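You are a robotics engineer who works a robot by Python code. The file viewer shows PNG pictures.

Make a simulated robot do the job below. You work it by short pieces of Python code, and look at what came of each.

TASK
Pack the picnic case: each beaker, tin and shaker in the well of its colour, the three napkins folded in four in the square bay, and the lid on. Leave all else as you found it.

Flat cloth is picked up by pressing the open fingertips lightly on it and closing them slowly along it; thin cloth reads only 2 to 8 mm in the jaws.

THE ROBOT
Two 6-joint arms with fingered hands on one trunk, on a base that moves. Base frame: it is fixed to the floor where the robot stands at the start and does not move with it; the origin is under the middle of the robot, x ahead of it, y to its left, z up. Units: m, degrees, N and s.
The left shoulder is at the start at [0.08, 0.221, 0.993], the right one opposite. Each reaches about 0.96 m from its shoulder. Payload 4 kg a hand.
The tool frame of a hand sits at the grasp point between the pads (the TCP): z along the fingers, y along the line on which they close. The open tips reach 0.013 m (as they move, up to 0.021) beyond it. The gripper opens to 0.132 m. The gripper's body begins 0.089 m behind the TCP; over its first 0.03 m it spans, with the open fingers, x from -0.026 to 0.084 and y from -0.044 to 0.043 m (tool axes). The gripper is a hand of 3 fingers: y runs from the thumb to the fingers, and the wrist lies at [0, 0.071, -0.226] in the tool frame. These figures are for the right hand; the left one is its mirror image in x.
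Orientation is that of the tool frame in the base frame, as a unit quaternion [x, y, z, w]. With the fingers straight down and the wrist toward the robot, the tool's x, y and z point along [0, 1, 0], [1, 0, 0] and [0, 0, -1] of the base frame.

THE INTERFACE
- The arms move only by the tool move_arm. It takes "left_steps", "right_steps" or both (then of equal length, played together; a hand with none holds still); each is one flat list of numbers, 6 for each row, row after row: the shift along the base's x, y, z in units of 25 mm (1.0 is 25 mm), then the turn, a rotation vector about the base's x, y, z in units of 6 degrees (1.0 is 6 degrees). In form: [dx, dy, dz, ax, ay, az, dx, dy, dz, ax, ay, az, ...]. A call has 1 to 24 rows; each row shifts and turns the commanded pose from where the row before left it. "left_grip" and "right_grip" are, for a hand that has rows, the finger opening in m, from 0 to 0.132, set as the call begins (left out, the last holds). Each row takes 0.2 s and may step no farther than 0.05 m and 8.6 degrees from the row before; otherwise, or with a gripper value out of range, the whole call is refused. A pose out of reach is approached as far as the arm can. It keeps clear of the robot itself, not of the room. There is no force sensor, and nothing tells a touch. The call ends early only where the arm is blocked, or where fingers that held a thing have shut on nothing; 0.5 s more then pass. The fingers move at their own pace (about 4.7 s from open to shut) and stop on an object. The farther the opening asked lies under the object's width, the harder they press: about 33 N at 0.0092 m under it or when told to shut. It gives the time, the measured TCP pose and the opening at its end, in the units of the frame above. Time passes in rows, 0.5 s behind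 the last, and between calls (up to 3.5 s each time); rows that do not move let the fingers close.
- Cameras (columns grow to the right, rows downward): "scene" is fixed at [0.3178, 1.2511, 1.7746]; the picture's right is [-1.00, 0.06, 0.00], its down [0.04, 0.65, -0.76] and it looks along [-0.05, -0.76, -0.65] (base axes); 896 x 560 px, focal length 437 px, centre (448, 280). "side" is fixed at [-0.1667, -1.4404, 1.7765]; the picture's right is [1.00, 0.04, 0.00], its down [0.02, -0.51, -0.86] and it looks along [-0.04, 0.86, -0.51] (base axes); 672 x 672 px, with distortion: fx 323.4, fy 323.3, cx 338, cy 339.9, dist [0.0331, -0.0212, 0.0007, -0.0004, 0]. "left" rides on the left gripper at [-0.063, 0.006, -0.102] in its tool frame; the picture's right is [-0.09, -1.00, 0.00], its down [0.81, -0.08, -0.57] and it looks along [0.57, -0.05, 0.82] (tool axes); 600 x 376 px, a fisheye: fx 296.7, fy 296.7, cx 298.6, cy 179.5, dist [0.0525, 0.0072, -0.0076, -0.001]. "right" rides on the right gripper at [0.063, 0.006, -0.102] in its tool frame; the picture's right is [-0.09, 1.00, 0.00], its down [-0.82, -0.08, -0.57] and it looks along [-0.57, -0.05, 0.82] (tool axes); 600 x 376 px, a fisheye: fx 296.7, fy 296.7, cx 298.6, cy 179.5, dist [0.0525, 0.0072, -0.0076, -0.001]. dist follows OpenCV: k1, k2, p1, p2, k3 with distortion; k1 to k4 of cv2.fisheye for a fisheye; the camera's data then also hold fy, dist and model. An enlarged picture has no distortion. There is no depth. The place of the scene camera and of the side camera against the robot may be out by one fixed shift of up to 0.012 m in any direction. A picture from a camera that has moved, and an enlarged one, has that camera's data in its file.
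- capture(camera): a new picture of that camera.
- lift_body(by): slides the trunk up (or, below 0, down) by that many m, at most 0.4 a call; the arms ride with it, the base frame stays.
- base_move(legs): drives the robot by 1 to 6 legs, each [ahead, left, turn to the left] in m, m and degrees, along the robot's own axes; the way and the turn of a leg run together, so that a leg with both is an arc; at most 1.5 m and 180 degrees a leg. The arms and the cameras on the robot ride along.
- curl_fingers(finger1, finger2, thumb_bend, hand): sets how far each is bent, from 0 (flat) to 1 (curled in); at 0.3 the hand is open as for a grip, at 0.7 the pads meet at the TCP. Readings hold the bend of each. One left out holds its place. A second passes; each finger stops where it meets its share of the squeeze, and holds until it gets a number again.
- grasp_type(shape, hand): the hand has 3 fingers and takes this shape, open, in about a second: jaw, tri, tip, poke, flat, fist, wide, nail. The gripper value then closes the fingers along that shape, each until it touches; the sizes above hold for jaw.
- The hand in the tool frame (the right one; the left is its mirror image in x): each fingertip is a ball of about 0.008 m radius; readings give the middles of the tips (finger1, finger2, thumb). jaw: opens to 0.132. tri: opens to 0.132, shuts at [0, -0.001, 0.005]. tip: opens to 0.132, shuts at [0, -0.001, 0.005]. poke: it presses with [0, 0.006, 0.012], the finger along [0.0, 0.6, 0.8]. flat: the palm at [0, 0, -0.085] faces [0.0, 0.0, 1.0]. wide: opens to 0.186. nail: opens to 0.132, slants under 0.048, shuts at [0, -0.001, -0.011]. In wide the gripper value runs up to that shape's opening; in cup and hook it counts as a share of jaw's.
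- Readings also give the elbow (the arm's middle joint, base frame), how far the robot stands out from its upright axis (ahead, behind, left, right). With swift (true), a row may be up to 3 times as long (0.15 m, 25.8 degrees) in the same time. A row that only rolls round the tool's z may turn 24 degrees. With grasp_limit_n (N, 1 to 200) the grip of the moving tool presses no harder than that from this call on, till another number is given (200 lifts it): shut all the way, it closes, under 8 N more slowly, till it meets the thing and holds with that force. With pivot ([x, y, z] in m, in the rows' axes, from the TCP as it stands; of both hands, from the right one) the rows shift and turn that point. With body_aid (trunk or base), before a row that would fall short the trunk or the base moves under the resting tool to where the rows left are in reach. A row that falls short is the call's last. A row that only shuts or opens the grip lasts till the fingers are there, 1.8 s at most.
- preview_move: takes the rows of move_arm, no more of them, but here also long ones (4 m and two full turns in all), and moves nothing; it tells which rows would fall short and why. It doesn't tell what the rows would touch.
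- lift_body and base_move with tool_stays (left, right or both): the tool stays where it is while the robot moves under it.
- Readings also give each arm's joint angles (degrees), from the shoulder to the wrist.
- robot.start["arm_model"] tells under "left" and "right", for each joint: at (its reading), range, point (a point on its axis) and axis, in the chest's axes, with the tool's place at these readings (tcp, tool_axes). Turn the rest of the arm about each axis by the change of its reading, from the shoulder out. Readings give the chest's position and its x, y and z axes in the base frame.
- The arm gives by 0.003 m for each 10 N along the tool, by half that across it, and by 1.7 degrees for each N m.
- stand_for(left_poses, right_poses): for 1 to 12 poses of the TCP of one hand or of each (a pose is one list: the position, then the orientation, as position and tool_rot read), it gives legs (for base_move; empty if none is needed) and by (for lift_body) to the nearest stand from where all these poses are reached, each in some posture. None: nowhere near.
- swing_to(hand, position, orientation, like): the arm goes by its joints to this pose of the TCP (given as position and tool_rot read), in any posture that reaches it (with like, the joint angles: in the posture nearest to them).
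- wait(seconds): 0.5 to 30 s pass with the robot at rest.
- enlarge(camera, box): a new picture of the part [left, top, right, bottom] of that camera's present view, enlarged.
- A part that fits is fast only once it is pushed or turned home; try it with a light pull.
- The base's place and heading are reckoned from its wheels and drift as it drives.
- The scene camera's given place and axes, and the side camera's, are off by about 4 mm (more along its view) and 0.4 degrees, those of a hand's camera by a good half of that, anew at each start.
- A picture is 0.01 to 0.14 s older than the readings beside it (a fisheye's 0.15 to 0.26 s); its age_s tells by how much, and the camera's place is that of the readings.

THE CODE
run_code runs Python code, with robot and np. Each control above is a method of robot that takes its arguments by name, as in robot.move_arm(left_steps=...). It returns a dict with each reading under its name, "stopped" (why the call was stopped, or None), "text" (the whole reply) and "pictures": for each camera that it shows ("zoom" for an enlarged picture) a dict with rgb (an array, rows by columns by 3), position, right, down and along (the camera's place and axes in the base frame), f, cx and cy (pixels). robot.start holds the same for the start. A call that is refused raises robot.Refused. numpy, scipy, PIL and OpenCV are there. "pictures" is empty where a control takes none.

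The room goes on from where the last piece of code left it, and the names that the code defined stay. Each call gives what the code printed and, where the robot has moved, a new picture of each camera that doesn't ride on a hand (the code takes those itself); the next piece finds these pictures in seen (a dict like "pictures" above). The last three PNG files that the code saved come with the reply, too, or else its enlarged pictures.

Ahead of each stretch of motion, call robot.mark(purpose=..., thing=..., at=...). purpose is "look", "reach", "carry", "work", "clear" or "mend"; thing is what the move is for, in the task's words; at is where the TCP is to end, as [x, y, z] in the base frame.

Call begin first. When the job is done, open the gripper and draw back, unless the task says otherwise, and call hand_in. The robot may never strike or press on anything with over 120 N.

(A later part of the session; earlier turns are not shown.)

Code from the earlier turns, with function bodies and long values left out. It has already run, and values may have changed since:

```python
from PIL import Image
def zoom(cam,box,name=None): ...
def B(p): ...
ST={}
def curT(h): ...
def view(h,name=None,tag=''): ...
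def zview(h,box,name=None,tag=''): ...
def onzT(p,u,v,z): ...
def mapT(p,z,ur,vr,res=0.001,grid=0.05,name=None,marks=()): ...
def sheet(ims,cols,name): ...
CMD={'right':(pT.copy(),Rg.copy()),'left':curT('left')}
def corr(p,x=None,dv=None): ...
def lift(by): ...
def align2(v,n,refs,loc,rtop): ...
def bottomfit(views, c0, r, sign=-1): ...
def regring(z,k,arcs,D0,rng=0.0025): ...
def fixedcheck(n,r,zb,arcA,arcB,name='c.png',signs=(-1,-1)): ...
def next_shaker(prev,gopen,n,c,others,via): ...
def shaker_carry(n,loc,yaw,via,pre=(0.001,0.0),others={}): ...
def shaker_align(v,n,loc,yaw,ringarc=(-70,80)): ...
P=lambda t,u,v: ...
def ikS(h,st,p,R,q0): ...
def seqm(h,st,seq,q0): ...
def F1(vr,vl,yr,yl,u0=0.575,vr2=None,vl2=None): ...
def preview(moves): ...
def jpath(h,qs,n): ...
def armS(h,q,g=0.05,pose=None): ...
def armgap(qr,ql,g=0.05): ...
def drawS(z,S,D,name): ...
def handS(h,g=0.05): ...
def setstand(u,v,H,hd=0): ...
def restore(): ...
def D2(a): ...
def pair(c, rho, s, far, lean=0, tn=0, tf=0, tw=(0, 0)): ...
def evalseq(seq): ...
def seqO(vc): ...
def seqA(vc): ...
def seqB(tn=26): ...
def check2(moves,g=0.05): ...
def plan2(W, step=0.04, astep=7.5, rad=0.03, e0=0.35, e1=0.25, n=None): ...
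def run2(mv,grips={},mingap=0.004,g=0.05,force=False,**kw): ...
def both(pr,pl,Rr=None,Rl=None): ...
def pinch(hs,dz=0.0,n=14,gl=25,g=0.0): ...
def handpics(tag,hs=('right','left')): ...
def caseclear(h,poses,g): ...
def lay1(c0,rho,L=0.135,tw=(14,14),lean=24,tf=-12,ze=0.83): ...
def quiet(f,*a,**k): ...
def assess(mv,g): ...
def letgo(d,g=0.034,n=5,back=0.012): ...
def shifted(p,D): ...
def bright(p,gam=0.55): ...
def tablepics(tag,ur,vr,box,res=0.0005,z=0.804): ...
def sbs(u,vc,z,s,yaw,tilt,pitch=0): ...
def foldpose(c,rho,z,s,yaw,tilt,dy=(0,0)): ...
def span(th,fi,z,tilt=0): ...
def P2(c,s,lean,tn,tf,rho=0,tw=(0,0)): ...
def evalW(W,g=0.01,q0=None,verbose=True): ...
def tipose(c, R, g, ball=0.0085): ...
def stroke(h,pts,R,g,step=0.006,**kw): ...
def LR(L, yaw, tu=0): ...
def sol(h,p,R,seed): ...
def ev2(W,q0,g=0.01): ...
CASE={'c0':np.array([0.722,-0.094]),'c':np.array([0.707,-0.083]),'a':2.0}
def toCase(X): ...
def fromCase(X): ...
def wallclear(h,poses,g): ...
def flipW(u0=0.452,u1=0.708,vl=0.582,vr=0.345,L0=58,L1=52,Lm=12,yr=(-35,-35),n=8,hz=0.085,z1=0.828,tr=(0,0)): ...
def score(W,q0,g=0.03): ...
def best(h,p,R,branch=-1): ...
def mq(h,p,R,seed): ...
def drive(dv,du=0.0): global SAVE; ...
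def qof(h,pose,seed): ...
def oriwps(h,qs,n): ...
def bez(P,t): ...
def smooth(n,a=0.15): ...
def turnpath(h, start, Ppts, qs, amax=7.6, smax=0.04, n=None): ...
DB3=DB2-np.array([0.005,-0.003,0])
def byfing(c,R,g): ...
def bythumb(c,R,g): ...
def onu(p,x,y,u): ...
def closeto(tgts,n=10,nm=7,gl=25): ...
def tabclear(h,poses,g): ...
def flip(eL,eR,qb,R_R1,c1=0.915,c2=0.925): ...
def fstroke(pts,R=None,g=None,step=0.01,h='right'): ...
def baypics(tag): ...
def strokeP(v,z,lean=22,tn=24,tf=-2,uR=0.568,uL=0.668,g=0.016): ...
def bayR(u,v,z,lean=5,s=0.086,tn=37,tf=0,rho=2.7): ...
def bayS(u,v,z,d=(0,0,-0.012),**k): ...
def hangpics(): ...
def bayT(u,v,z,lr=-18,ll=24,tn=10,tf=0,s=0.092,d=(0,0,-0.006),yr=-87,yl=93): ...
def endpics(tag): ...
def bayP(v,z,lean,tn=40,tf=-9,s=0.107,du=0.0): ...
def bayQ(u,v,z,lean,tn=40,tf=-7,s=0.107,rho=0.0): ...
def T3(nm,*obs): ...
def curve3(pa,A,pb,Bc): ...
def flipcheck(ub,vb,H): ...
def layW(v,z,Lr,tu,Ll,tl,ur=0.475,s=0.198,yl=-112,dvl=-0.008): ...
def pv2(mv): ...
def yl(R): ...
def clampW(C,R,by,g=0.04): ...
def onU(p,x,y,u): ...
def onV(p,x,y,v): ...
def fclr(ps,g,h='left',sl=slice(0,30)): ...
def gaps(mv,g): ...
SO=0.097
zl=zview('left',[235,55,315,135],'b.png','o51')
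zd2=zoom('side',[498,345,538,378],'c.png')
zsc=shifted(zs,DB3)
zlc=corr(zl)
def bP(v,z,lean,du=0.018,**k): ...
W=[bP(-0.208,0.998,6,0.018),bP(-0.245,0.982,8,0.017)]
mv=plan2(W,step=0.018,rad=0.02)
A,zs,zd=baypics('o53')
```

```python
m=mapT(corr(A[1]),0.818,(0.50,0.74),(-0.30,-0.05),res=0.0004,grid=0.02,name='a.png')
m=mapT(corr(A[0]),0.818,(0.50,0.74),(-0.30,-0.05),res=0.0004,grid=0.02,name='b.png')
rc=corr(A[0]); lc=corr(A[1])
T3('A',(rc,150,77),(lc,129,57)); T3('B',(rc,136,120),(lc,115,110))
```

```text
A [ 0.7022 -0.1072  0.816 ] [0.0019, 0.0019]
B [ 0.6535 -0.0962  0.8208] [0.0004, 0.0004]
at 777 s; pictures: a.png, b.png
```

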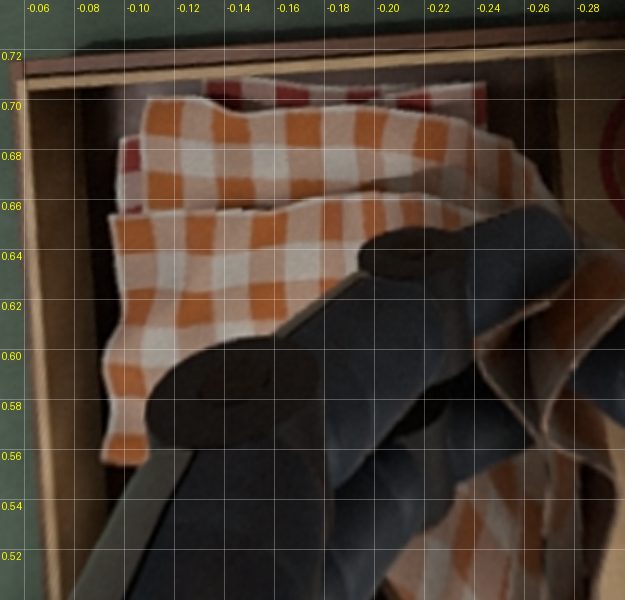

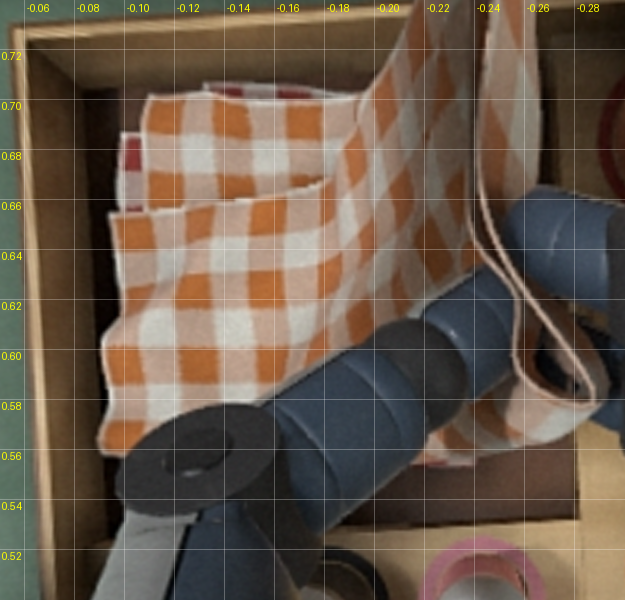

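```python
q0={h:np.array(ST[h+'_joint angles']) for h in CMD}
setstand(0.1044,0.0469,1.495,1.3)
def tP(u,v,z,lean,tn=40,tf=-9,dzr=0.0):
    w=P2([u,v,z],SO,lean,tn,tf); w['right']=(w['right'][0]+[0,0,dzr],w['right'][1]); return w
W=[tP(0.63,-0.17,1.07,5),tP(0.63,-0.12,1.125,5),tP(0.63,0.17,1.11,5,44,-12),tP(0.63,0.155,1.06,5,44,-12),tP(0.63,0.04,0.955,8),tP(0.61,0.09,0.89,18),tP(0.59,0.135,0.817,28,42,-3,0.012),tP(0.63,0.135,0.817,28,42,-3,0.012)]
q=ev2(W,q0,0.005); restore()
for lean,tf in ((22,-3),(28,-3),(34,-3)):
    w=tP(0.59,0.135,0.817,lean,42,tf,0.012)
    for h in w:
        S=handS(h,0.002); X=w[h][0]+S[:,:3]@w[h][1].T; zz=X[:,2]-S[:,3]; k=np.argsort(zz)[:5]; print(lean,h,k,zz[k].round(4))
print([ (CMD['left'][1]@np.array(t)).round(4) for t in ST['left_fingertips']],ST['left_fingertips'],ST['right_fingertips'])
```

```text
r e0.000 m13 [13, -16, 133, 43, -89, 72] c[0.26, 0.31, 0.45] l e0.000 m40 [-38, 35, 74, 31, -75, 125] c[0.09, 0.34, 0.28] gap 0.022 55 63
r e0.000 m6 [2, -12, 141, 37, -91, 86] c[0.26, 0.34, 0.45] l e0.000 m29 [-34, 33, 86, 32, -86, 127] c[0.1, 0.33, 0.28] gap 0.022 55 63
r e0.000 m28 [-49, 4, 119, -2, -70, 122] c[0.27, 0.29, 0.45] l e0.000 m9 [-3, 19, 107, 47, -105, 109] c[0.1, 0.28, 0.29] gap -0.002 46 72
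r e0.000 m31 [-48, -1, 115, -1, -62, 120] c[0.27, 0.3, 0.45] l e0.000 m16 [-4, 15, 103, 45, -99, 104] c[0.1, 0.28, 0.29] gap 0.013 46 72
r e0.000 m35 [-32, -13, 111, 14, -53, 103] c[0.27, 0.2, 0.45] l e0.000 m36 [-17, 16, 84, 44, -79, 102] c[0.13, 0.22, 0.28] gap 0.022 55 63
r e0.000 m51 [-46, -6, 96, -5, -49, 119] c[0.32, 0.13, 0.47] l e0.000 m38 [-7, 11, 76, 58, -77, 85] c[0.18, 0.16, 0.3] gap 0.022 55 63
r e0.000 m37 [-57, 3, 74, -22, -46, 135] c[0.37, 0.06, 0.49] l e0.000 m31 [3, 18, 50, 69, -83, 65] c[0.21, 0.08, 0.31] gap 0.040 55 63
r e0.000 m43 [-52, 7, 70, -19, -44, 129] c[0.34, 0.06, 0.45] l e0.000 m30 [3, 28, 32, 70, -81, 59] c[0.18, 0.08, 0.27] gap 0.040 55 63
22 right [15 30 31 32 16] [0.811  0.8117 0.8136 0.8154 0.8162]
22 left [ 0 15  1 16  2] [0.7979 0.7991 0.8011 0.8023 0.8043]
28 right [30 31 15 32 33] [0.811  0.8123 0.8124 0.8135 0.8148]
28 left [ 0 15  1 16  2] [0.7973 0.7984 0.7998 0.8009 0.8023]
34 right [30 31 32 33 35] [0.8104 0.811  0.8117 0.8123 0.813 ]
34 left [ 0 15  1 16  2] [0.7968 0.7978 0.7986 0.7997 0.8004]
[array([ 0.0122,  0.0067, -0.0052]), array([-0.0116,  0.0085, -0.0059]), array([ 0.0014, -0.0027, -0.0035])] [[-0.0117, 0.0067, 0.0062], [0.0117, 0.0098, 0.0028], [-0.0006, -0.0023, 0.004]] [[0.012, 0.0034, 0.0062], [-0.0124, 0.0057, 0.0055], [0.0007, -0.0051, 0.0038]]
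at 777 s; pictures: none, as the robot has not moved
```

```python
robot.mark(purpose='mend',thing='orange napkin, uneven tail',at=B([0.66,0.11,0.82]).tolist())
lift(0.035); SAVE={k:ST[k] for k in ('chest position','chest axes')}
W=[tP(0.63,-0.185,1.075,5),tP(0.63,-0.125,1.122,5),tP(0.63,0.0,1.122,5,40,-6),tP(0.63,0.135,1.10,5,40,-3),tP(0.63,0.135,1.062,5,40,-3),tP(0.63,0.07,1.0,6,40,-6),tP(0.63,0.015,0.952,8)]
mv=plan2(W,step=0.035,rad=0.03); print(len(mv['left']),gaps(mv,0.005)); gp,Q=check2(mv,0.005); pv2(mv)
```

```text
right off [-0.2  0.2 -0.8]
left off [-1.4  0.4 -0.6]
20 [0.022, 0.022, 0.022, 0.022, 0.022, 0.023, 0.024, 0.026, 0.028, 0.03, 0.029, 0.017, 0.008, 0.015, 0.03, 0.029, 0.026, 0.024, 0.023, 0.022]
right 20 rows err 0.0000 marg 7 shelf/table/wall [0.257 0.196 0.446] q [-28. -14. 112.  18. -53.  97.] maxdq 8
left 20 rows err 0.0000 marg 9 shelf/table/wall [0.081 0.221 0.27 ] q [-19.  17.  82.  43. -76. 103.] maxdq 7
arm gap 0.008 at row 12 (np.int64(46), np.int64(72))
PV: ['every row is in reach']
at 778 s; pictures: scene, side
```

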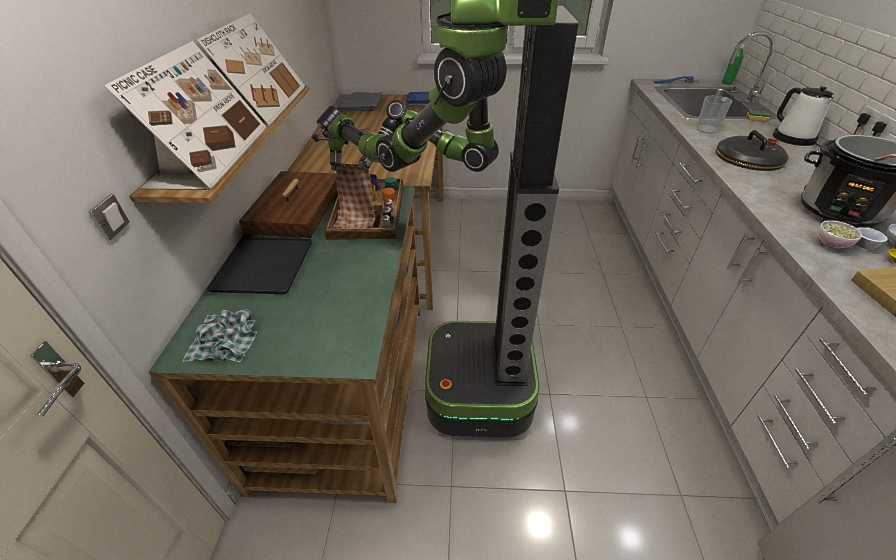

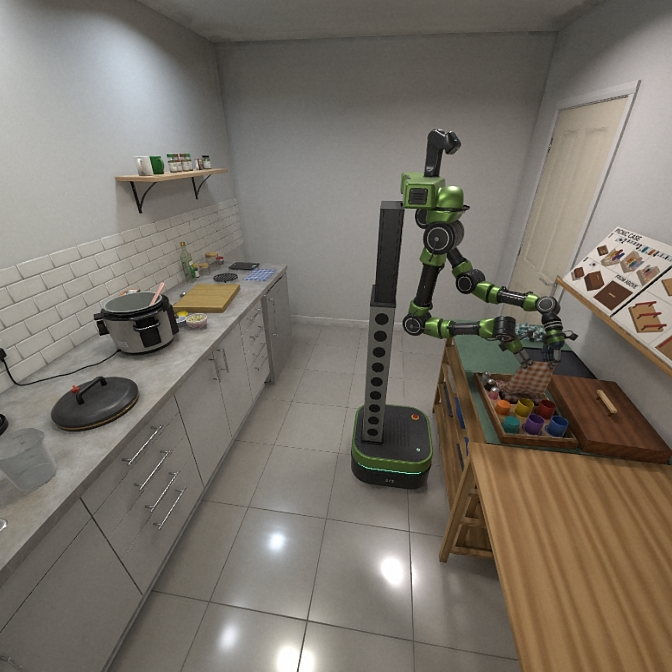

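```python
W=[tP(0.63,-0.185,1.075,5),tP(0.63,-0.125,1.122,5),tP(0.63,0.0,1.122,5,40,-6),tP(0.63,0.115,1.088,5,40,-4)]
mv=plan2(W,step=0.035,rad=0.03); print(gaps(mv,0.005))
if pv2(mv): run2(mv,{},g=0.005)
A=[view(h,None,'o54') for h in ('right','left')]; sheet([Image.fromarray(a_['rgb']) for a_ in A],2,'a.png')
zs=zoom('scene',[285,175,415,290],'b.png'); zd=zoom('side',[475,290,575,410],'c.png')
```

```text
[0.022, 0.022, 0.022, 0.022, 0.022, 0.023, 0.024, 0.026, 0.028, 0.029, 0.031, 0.023, 0.018, 0.015]
PV: ['every row is in reach']
right 14 rows err 0.0000 marg 7 shelf/table/wall [0.257 0.272 0.446] q [-42.  -1. 123.   6. -72. 117.] maxdq 8
left 14 rows err 0.0000 marg 11 shelf/table/wall [0.083 0.291 0.272] q [  -9.   22.   99.   46. -104.  115.] maxdq 7
arm gap 0.015 at row 13 (np.int64(46), np.int64(72))
right 14 rows err 0.0000 marg 7 shelf/table/wall [0.257 0.272 0.446] q [-42.  -1. 123.   6. -72. 117.] maxdq 8
left 14 rows err 0.0000 marg 11 shelf/table/wall [0.083 0.291 0.272] q [  -9.   22.   99.   46. -104.  115.] maxdq 7
  right at [0.5825 0.1161 1.0888] off [1.  1.1 0.8] 0.4 deg gap 0.0 H 1.4948
  left at [0.6785 0.1165 1.0885] off [0.  1.5 0.5] 0.7 deg gap 0.0 H 1.4948
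at 782 s; pictures: scene, side, a.png, b.png, c.png
```

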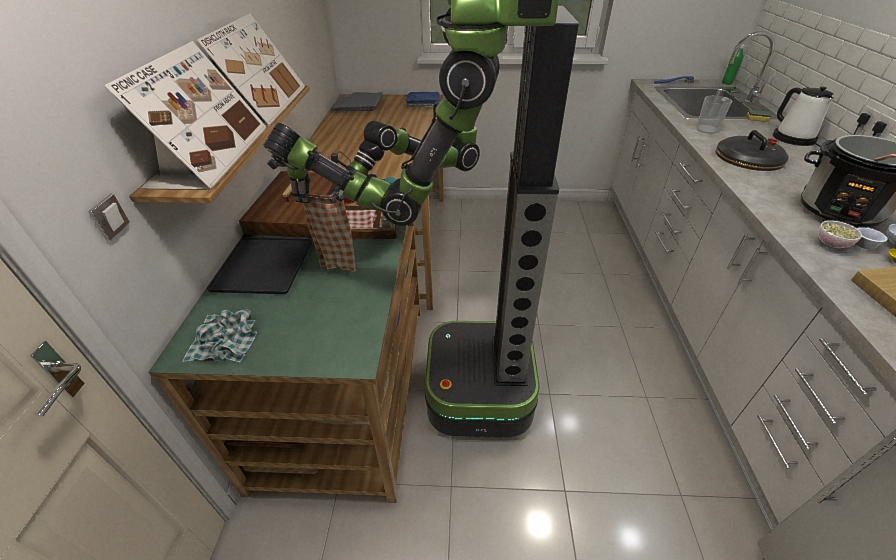

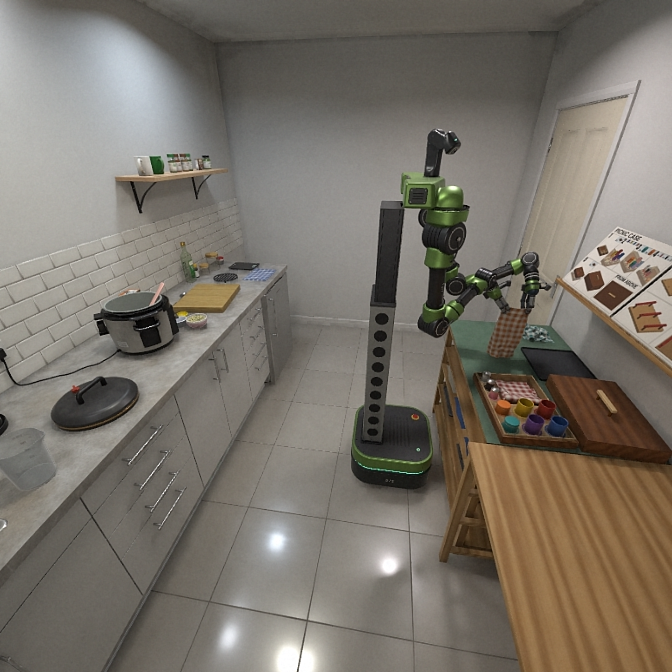

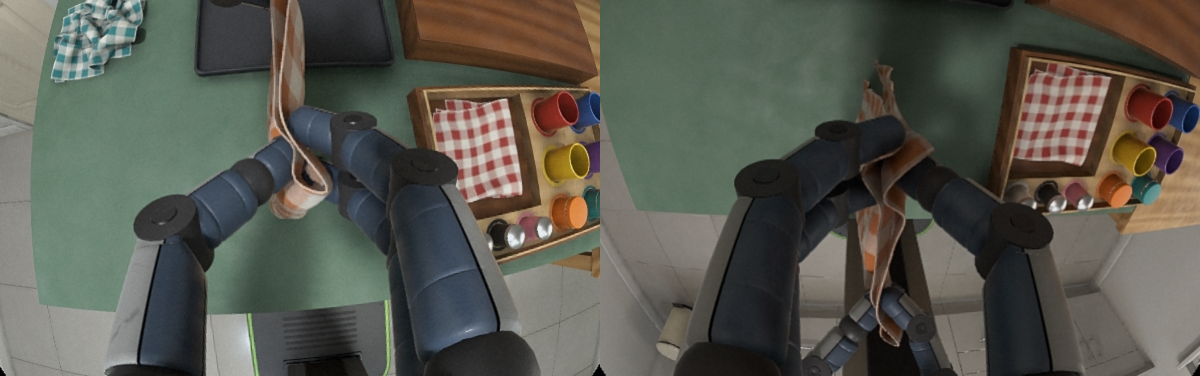

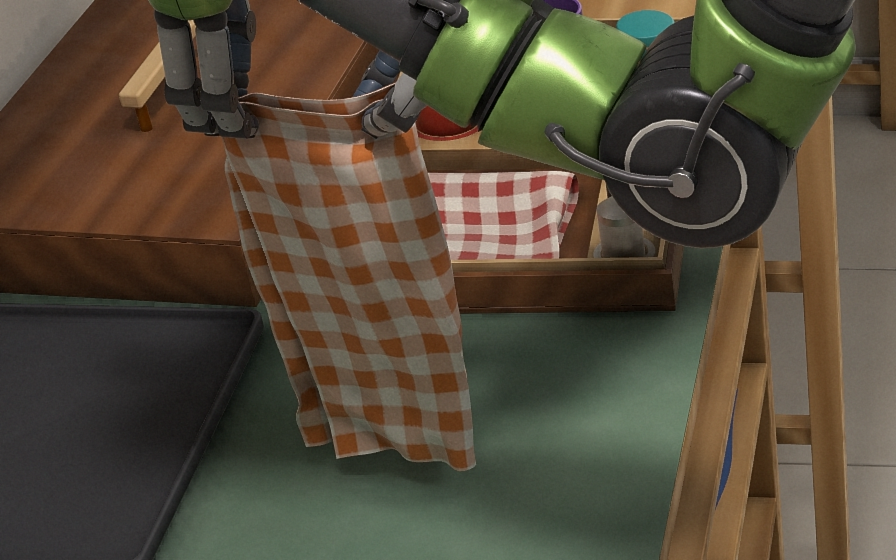

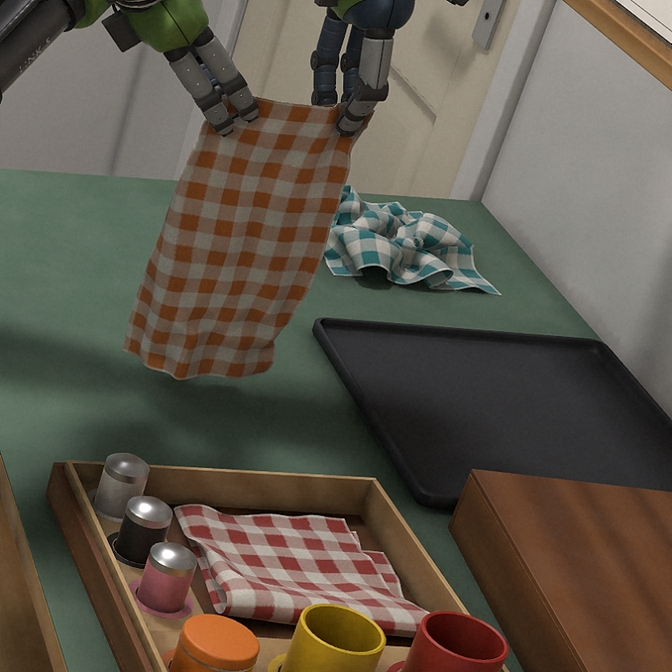

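```python
W=[tP(0.63,0.108,1.058,5,40,-5),tP(0.63,0.055,1.0,6,40,-7),tP(0.63,0.005,0.955,8)]
mv=plan2(W,step=0.025,rad=0.025); print(gaps(mv,0.005))
if pv2(mv): run2(mv,{},g=0.005)
A=[view(h,None,'o55') for h in ('right','left')]; sheet([Image.fromarray(a_['rgb']) for a_ in A],2,'a.png')
zs=zoom('scene',[295,200,405,295],'b.png'); m=mapT(shifted(zs,DB3),0.805,(0.50,0.76),(-0.05,0.2),res=0.0004,grid=0.02,name='c.png')
```

```text
[0.018, 0.023, 0.029, 0.028, 0.027, 0.025, 0.024, 0.023, 0.022, 0.022]
PV: ['every row is in reach']
right 10 rows err 0.0001 marg 25 shelf/table/wall [0.257 0.199 0.446] q [-26. -15. 114.  19. -54.  95.] maxdq 3
left 10 rows err 0.0001 marg 13 shelf/table/wall [0.084 0.224 0.273] q [-21.  18.  81.  43. -75. 105.] maxdq 4
arm gap 0.018 at row 0 (np.int64(46), np.int64(72))
right 10 rows err 0.0001 marg 25 shelf/table/wall [0.257 0.199 0.446] q [-26. -15. 114.  19. -54.  95.] maxdq 3
left 10 rows err 0.0001 marg 13 shelf/table/wall [0.084 0.224 0.273] q [-21.  18.  81.  43. -75. 105.] maxdq 4
  right at [0.5823 0.006  0.9552] off [0.8 1.  0.2] 0.1 deg gap 0.0 H 1.4949
  left at [0.6777 0.0061 0.9553] off [-0.8  1.1  0.3] 0.2 deg gap 0.0 H 1.4949
at 785 s; pictures: scene, side, a.png, b.png, c.png
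```

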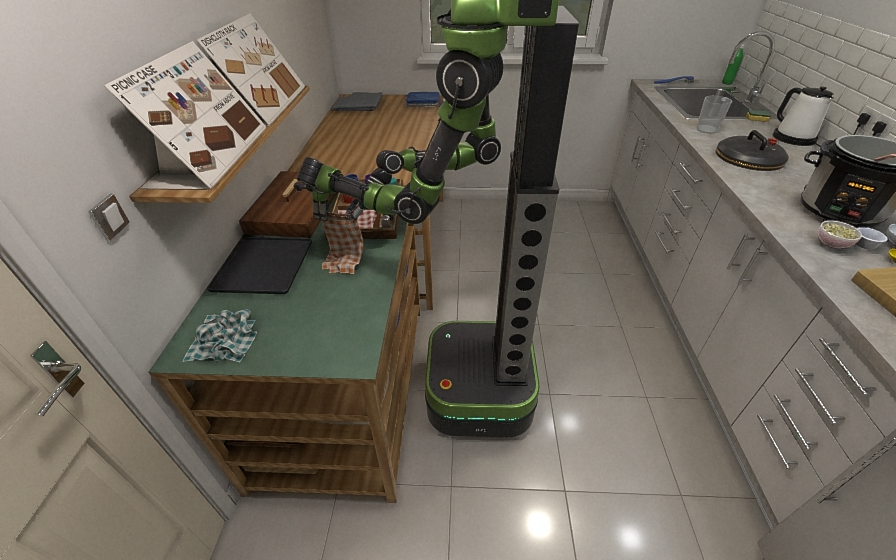

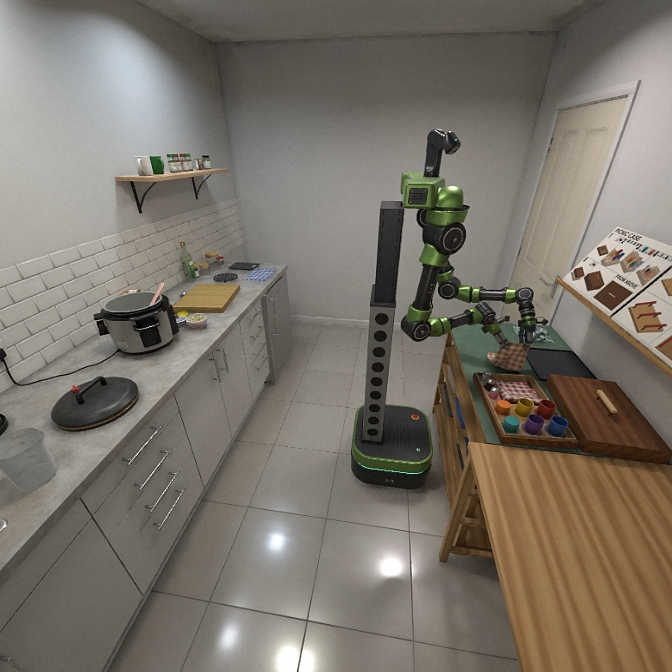

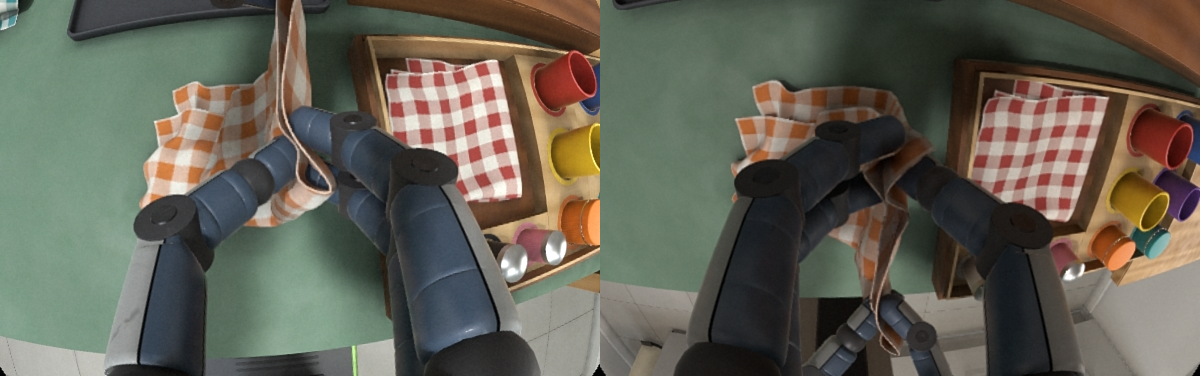

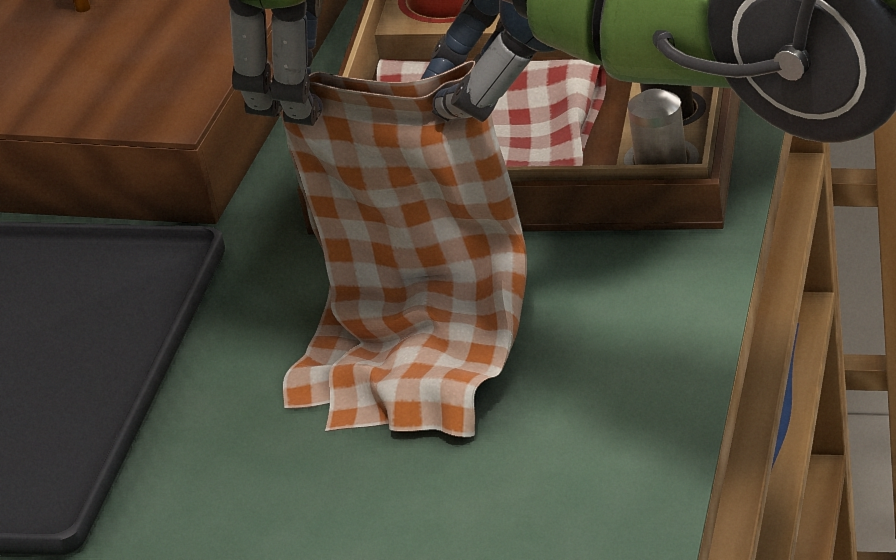

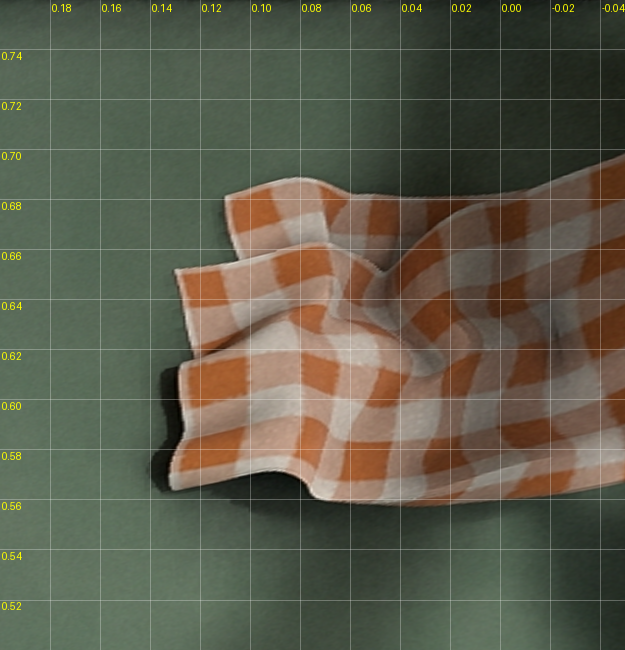

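```python
def pressW(c,lean=28,tf=-5,dzr=0.012):
    w=tP(0.6,0.1,0.82,lean,42,tf,dzr); p,R=w['left']; f=p+R@np.array([0,0.0083,0.0045]); d=np.array(c,float)-f
    return {h:(w[h][0]+d,w[h][1]) for h in w}
a0=np.array([0.632,0.113,0.8085]); a1=a0+[0.052,-0.004,0]
w=pressW(a0); print([(w['left'][0]+w['left'][1]@np.array(t)).round(4) for t in ST['left_fingertips']])
W=[tP(0.61,0.055,0.905,17,41,-7,0.005),pressW(a0+[0,0,0.035]),pressW(a0)]
mv=plan2(W,step=0.022,rad=0.02)
for t in (0,0.08,0.25,0.45,0.65,0.85,1.0):
    w=pressW(a0+(a1-a0)*t)
    for h in mv: mv[h].append(w[h])
print(gaps(mv,0.005),tabclear('right',mv['right'][-8:],0.003))
robot.mark(purpose='mend',thing='orange napkin, roll the tail even',at=B(mv['left'][-1][0]).tolist())
if pv2(mv): run2(mv,{},g=0.005,force=True)
A=[view(h,None,'o56') for h in ('right','left')]; sheet([Image.fromarray(a_['rgb']) for a_ in A],2,'a.png')
zs=zoom('scene',[295,225,385,300],'b.png'); zl=zview('left',[170,20,430,280],'c.png','o56')
```

```text
[array([0.6438, 0.1113, 0.8087]), array([0.6202, 0.1146, 0.8084]), array([0.6326, 0.1039, 0.814 ])]
[0.023, 0.024, 0.026, 0.028, 0.03, 0.032, 0.034, 0.036, 0.036, 0.036, 0.036, 0.036, 0.036, 0.036, 0.036, 0.036, 0.036, 0.036] [0.01, 0.01, 0.01, 0.01, 0.01, 0.01, 0.01, 0.01]
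PV: ['every row is in reach']
right 18 rows err 0.0001 marg 35 shelf/table/wall [0.277 0.061 0.445] q [-48.   3.  74. -16. -43. 124.] maxdq 6
left 18 rows err 0.0000 marg 33 shelf/table/wall [0.137 0.075 0.269] q [ -1.  27.  35.  72. -76.  60.] maxdq 5
arm gap 0.023 at row 0 (np.int64(55), np.int64(63))
right 18 rows err 0.0001 marg 35 shelf/table/wall [0.277 0.061 0.445] q [-48.   3.  74. -16. -43. 124.] maxdq 6
left 18 rows err 0.0000 marg 33 shelf/table/wall [0.137 0.075 0.269] q [ -1.  27.  35.  72. -76.  60.] maxdq 5
  right at [0.5867 0.1051 0.829 ] off [0.1 1.3 0.6] 0.3 deg gap 0.0 H 1.4948
  left at [0.682  0.1064 0.8166] off [-1.6  2.6  0.2] 0.4 deg gap 0.0 H 1.4948
at 789 s; pictures: scene, side, a.png, b.png, c.png
```

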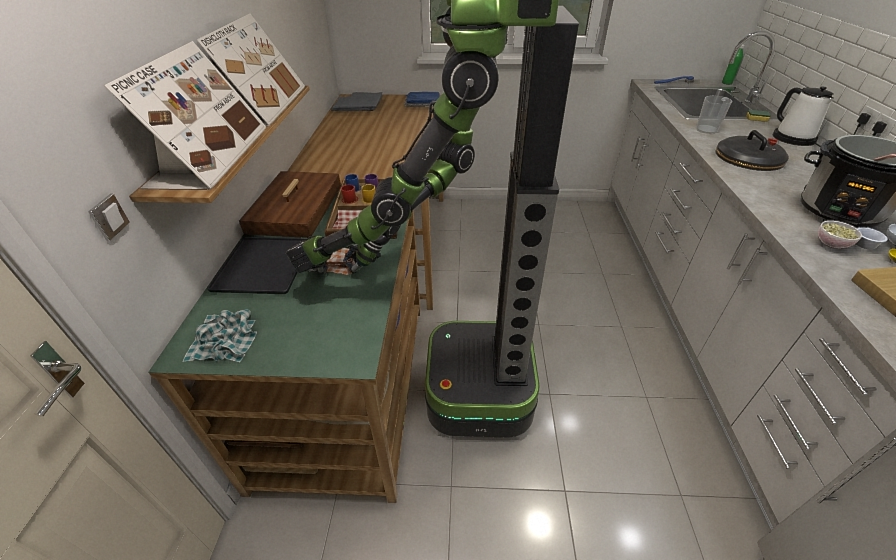

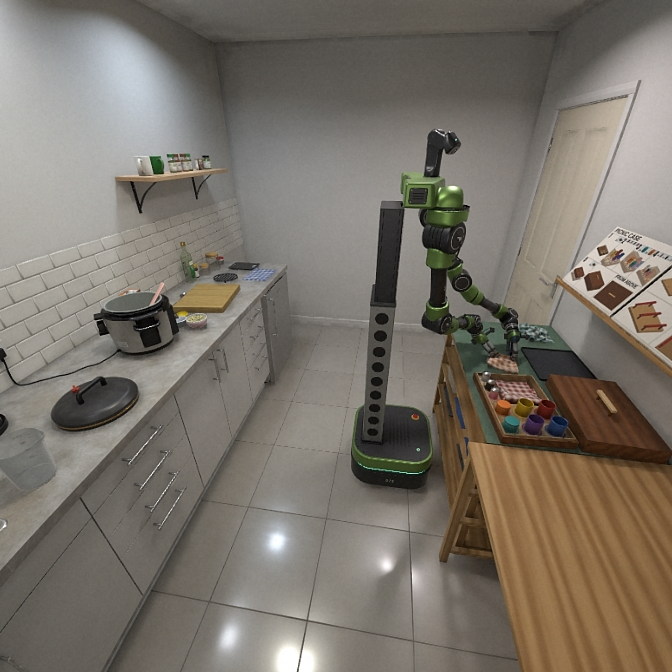

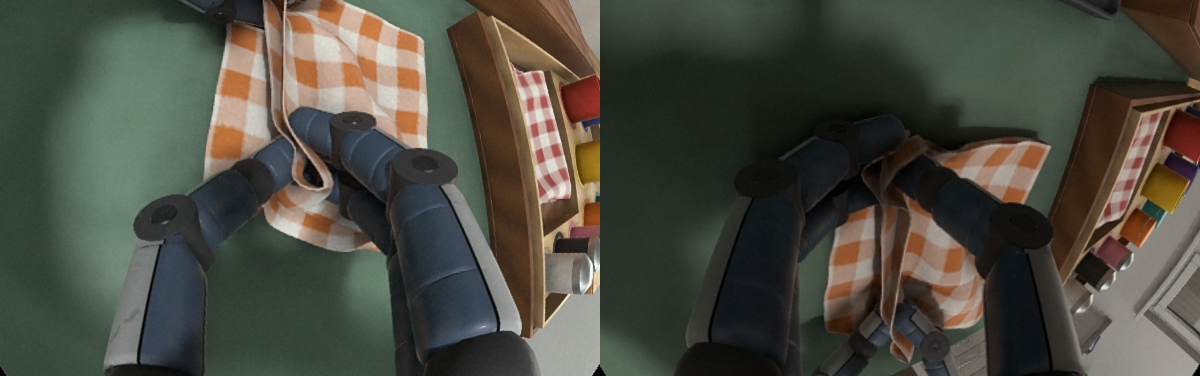

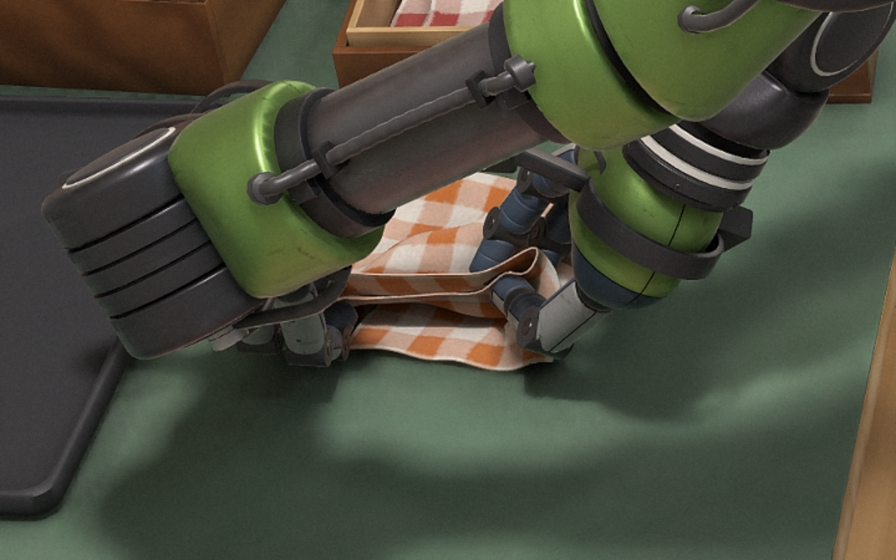

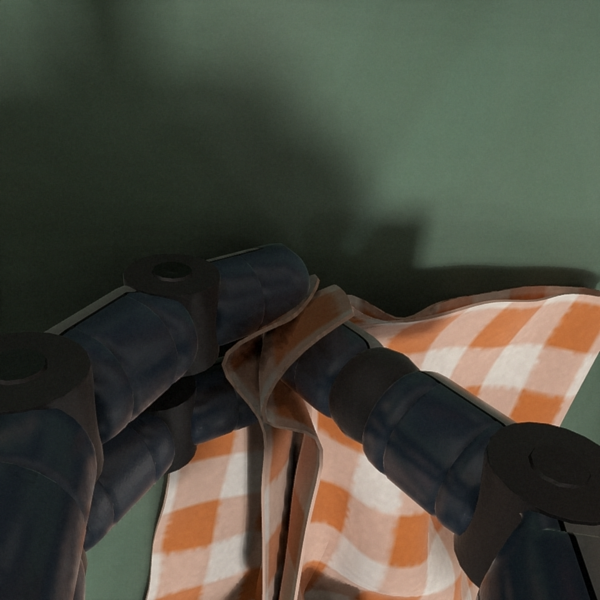

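```python
W=[tP(0.62,0.055,0.905,17),tP(0.63,0.005,0.955,8)]
mv=plan2(W,step=0.025)
print(len(mv['left'])); pv2(mv); print(gaps(mv,0.0)); print({h:wallclear(h,mv[h],0.0) for h in mv})
print({h:(CMD[h][0].round(4),curT(h)[0].round(4)) for h in CMD})
```

```text
10
PV: ['every row is in reach']
[0.035, 0.032, 0.029, 0.026, 0.022, 0.022, 0.022, 0.022, 0.022, 0.022]
{'right': (0.1148, 'box4'), 'left': (0.1165, 'box4')}
{'right': (array([0.5866, 0.1038, 0.8284]), array([0.5867, 0.1051, 0.829 ])), 'left': (array([0.6836, 0.1038, 0.8164]), array([0.682 , 0.1064, 0.8166]))}
at 789 s; pictures: scene, side
```

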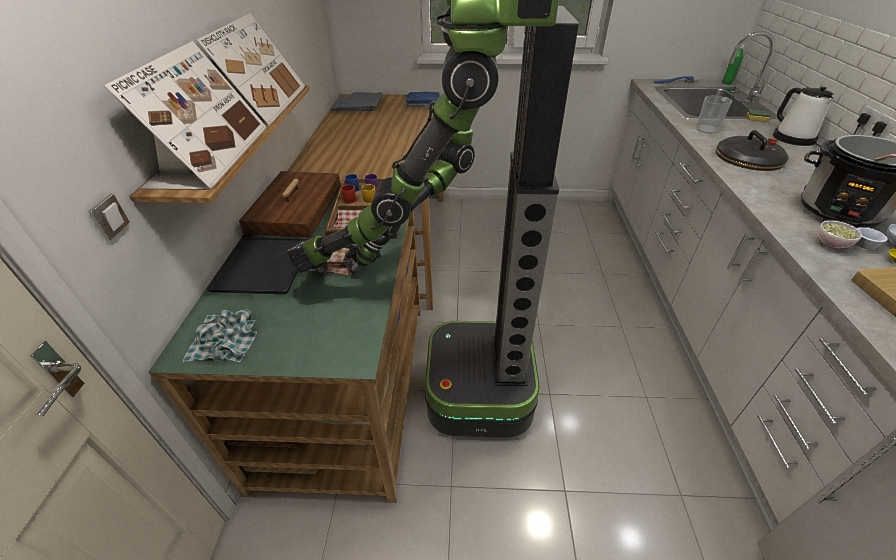

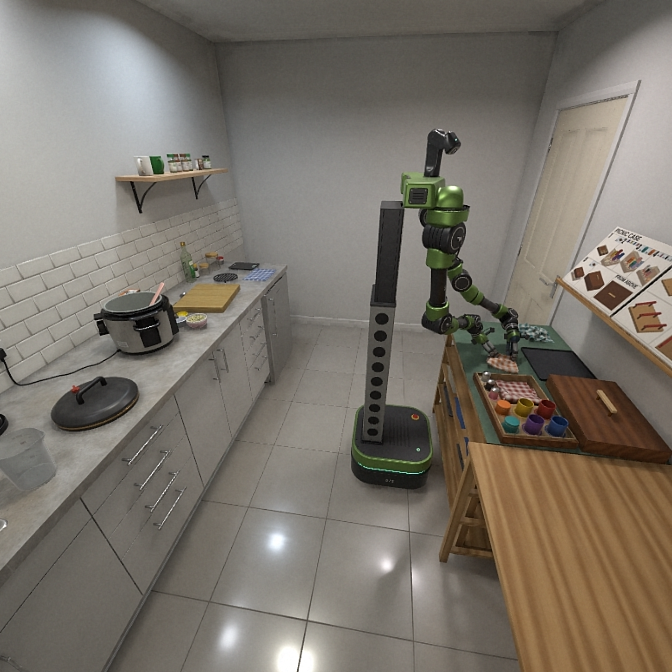

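```python
robot.mark(purpose='mend',thing='orange napkin',at=B([0.63,0.005,0.955]).tolist())
run2(mv,g=0.0)
print({h:(CMD[h][0].round(4),curT(h)[0].round(4)) for h in CMD})
zs=zoom('scene',[295,200,405,295],'b.png'); zd=zoom('side',[470,320,560,400],'c.png')
A=[view(h,None,'or_up') for h in ('right','left')]; sheet([Image.fromarray(a['rgb']) for a in A],2,'a.png')
```

```text
right 10 rows err 0.0000 marg 33 shelf/table/wall [0.272 0.07  0.446] q [-26. -15. 114.  19. -54.  95.] maxdq 6
left 10 rows err 0.0001 marg 39 shelf/table/wall [0.131 0.084 0.271] q [-21.  18.  81.  43. -75. 105.] maxdq 9
arm gap 0.022 at row 6 (np.int64(55), np.int64(63))
right 10 rows err 0.0000 marg 33 shelf/table/wall [0.272 0.07  0.446] q [-26. -15. 114.  19. -54.  95.] maxdq 6
left 10 rows err 0.0001 marg 39 shelf/table/wall [0.131 0.084 0.271] q [-21.  18.  81.  43. -75. 105.] maxdq 9
  right at [0.5823 0.006  0.9555] off [0.8 1.  0.5] 0.2 deg gap 0.0 H 1.4948
  left at [0.6779 0.0064 0.9557] off [-0.6  1.4  0.7] 0.3 deg gap 0.0 H 1.4948
{'right': (array([0.5815, 0.005 , 0.955 ]), array([0.5823, 0.006 , 0.9555])), 'left': (array([0.6785, 0.005 , 0.955 ]), array([0.6779, 0.0064, 0.9557]))}
at 792 s; pictures: scene, side, b.png, c.png, a.png
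```

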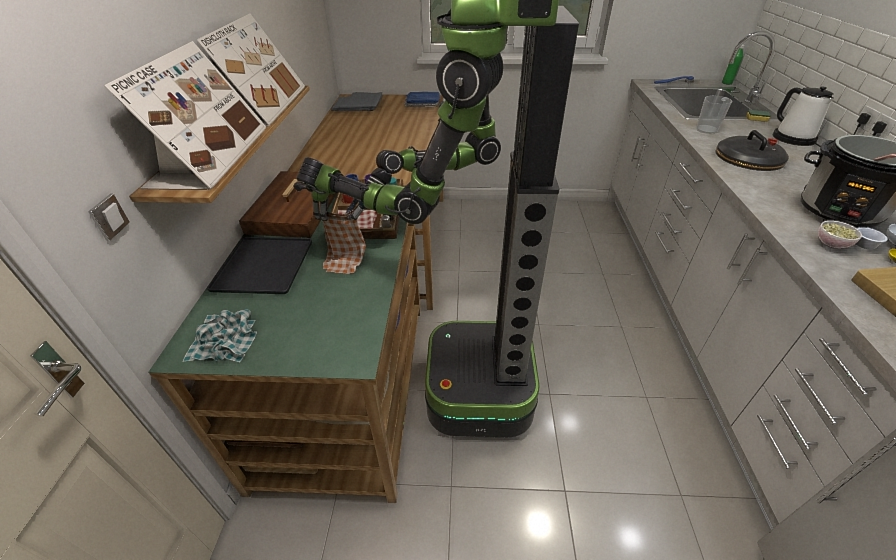

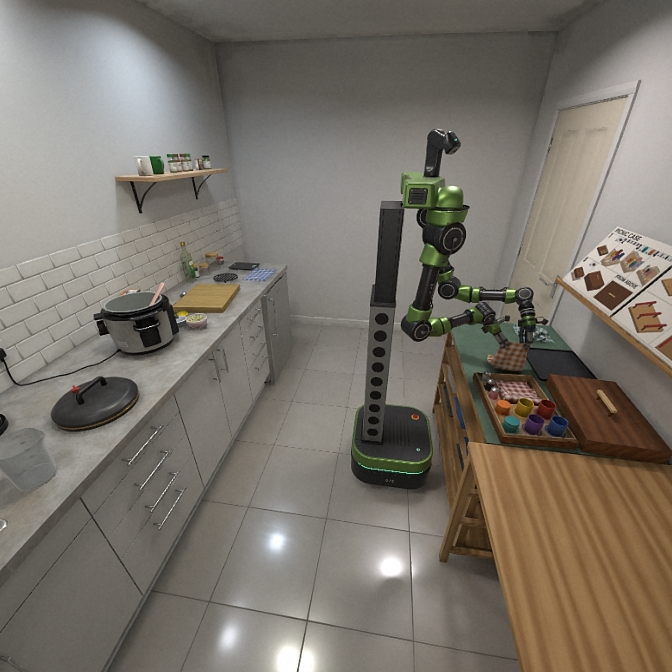

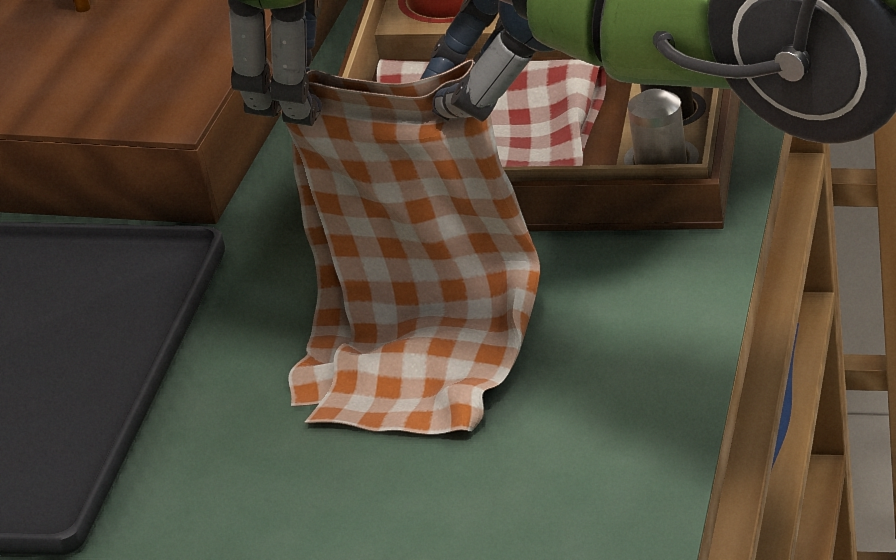

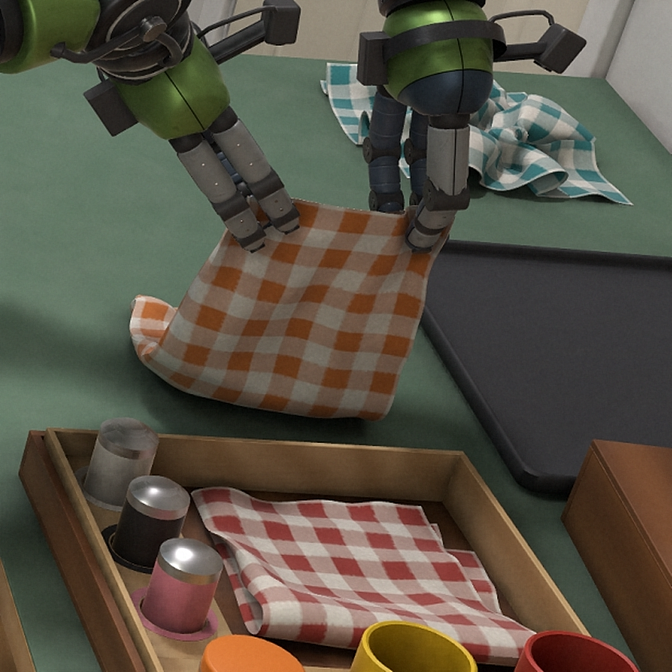

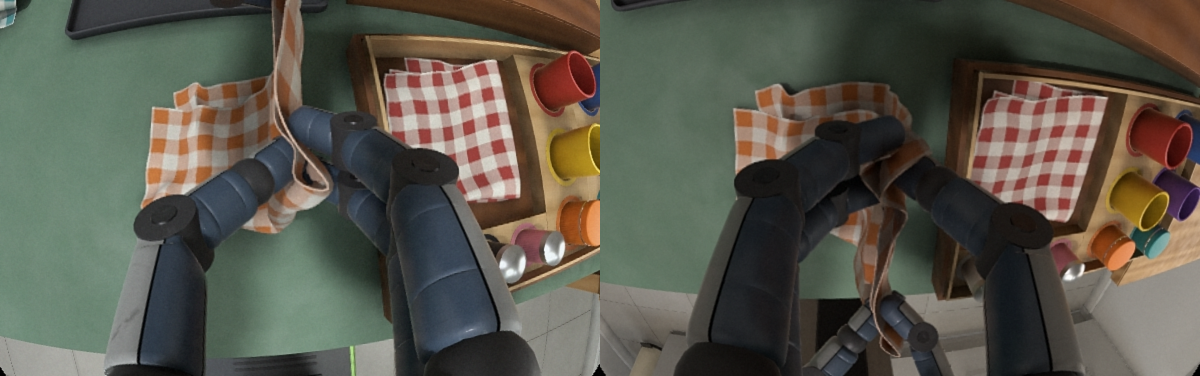

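```python
zr=zview('right',[120,60,320,250],'a.png'); zl=zview('left',[100,60,330,250],'b.png')
for nm,(x,y) in dict(A=(292,405),Bc=(306,422),fold=(472,432)).items():
    print(nm,onzT(shifted(zs,DB3),x,y,0.803).round(4))
```

```text
A [0.6785 0.1055 0.803 ]
Bc [0.6662 0.1208 0.803 ]
fold [0.5665 0.126  0.803 ]
at 792 s; pictures: a.png, b.png
```

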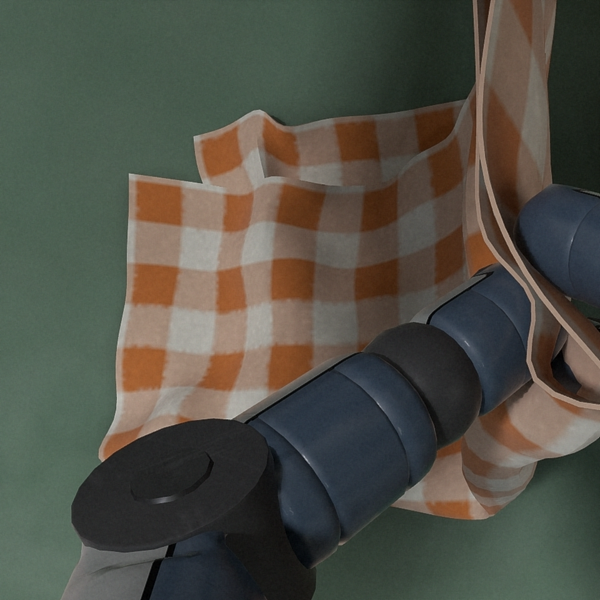

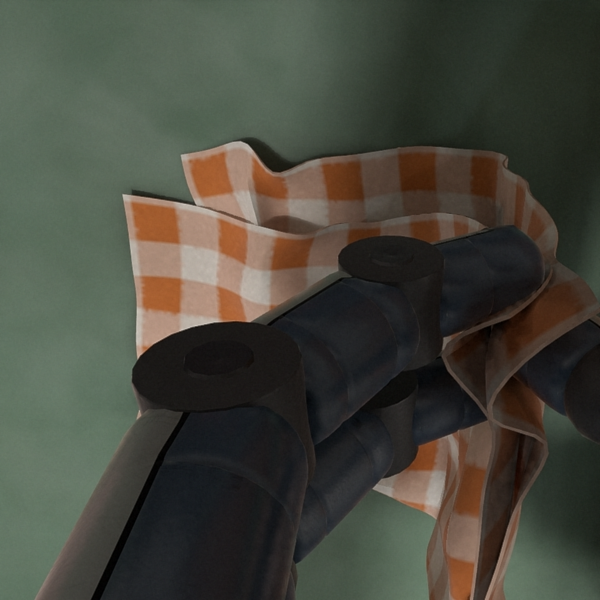

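```python
W=[bP(-0.05,1.005,6,0.021),bP(-0.104,1.028,5,0.021),bP(-0.170,1.022,5,0.019)]
print({h:W[-1][h][0].round(4) for h in W[-1]})
mv=plan2(W,step=0.018)
print(len(mv['left'])); pv2(mv); print(gaps(mv,0.0)); print({h:wallclear(h,mv[h],0.0) for h in mv})
W2=W+[bP(-0.208,1.0,6,0.018),bP(-0.245,0.985,8,0.017)]
mv2=plan2(W2,step=0.018)
print(len(mv2['left'])); pv2(mv2); print(gaps(mv2,0.0)); print({h:wallclear(h,mv2[h],0.0) for h in mv2}); check2(mv2,0.0)
```

```text
{'right': array([ 0.5799, -0.1725,  1.022 ]), 'left': array([ 0.6767, -0.1675,  1.022 ])}
14
PV: ['every row is in reach']
[0.022, 0.022, 0.022, 0.022, 0.022, 0.022, 0.022, 0.022, 0.022, 0.022, 0.022, 0.022, 0.022, 0.022]
{'right': (0.1174, 'box3'), 'left': (0.1208, 'box3')}
18
PV: ['every row is in reach']
[0.022, 0.022, 0.022, 0.022, 0.022, 0.022, 0.022, 0.022, 0.022, 0.022, 0.022, 0.022, 0.022, 0.022, 0.022, 0.022, 0.022, 0.022]
{'right': (0.0924, 'yellow'), 'left': (0.0986, 'red')}
right 18 rows err 0.0000 marg 19 shelf/table/wall [0.26  0.205 0.446] q [ 28. -14. 118.  47. -91.  49.] maxdq 4
left 18 rows err 0.0000 marg 39 shelf/table/wall [0.1   0.23  0.283] q [-43.  42.  47.  34. -52. 120.] maxdq 5
arm gap 0.022 at row 2 (np.int64(55), np.int64(63))
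at 792 s; pictures: scene, side
```

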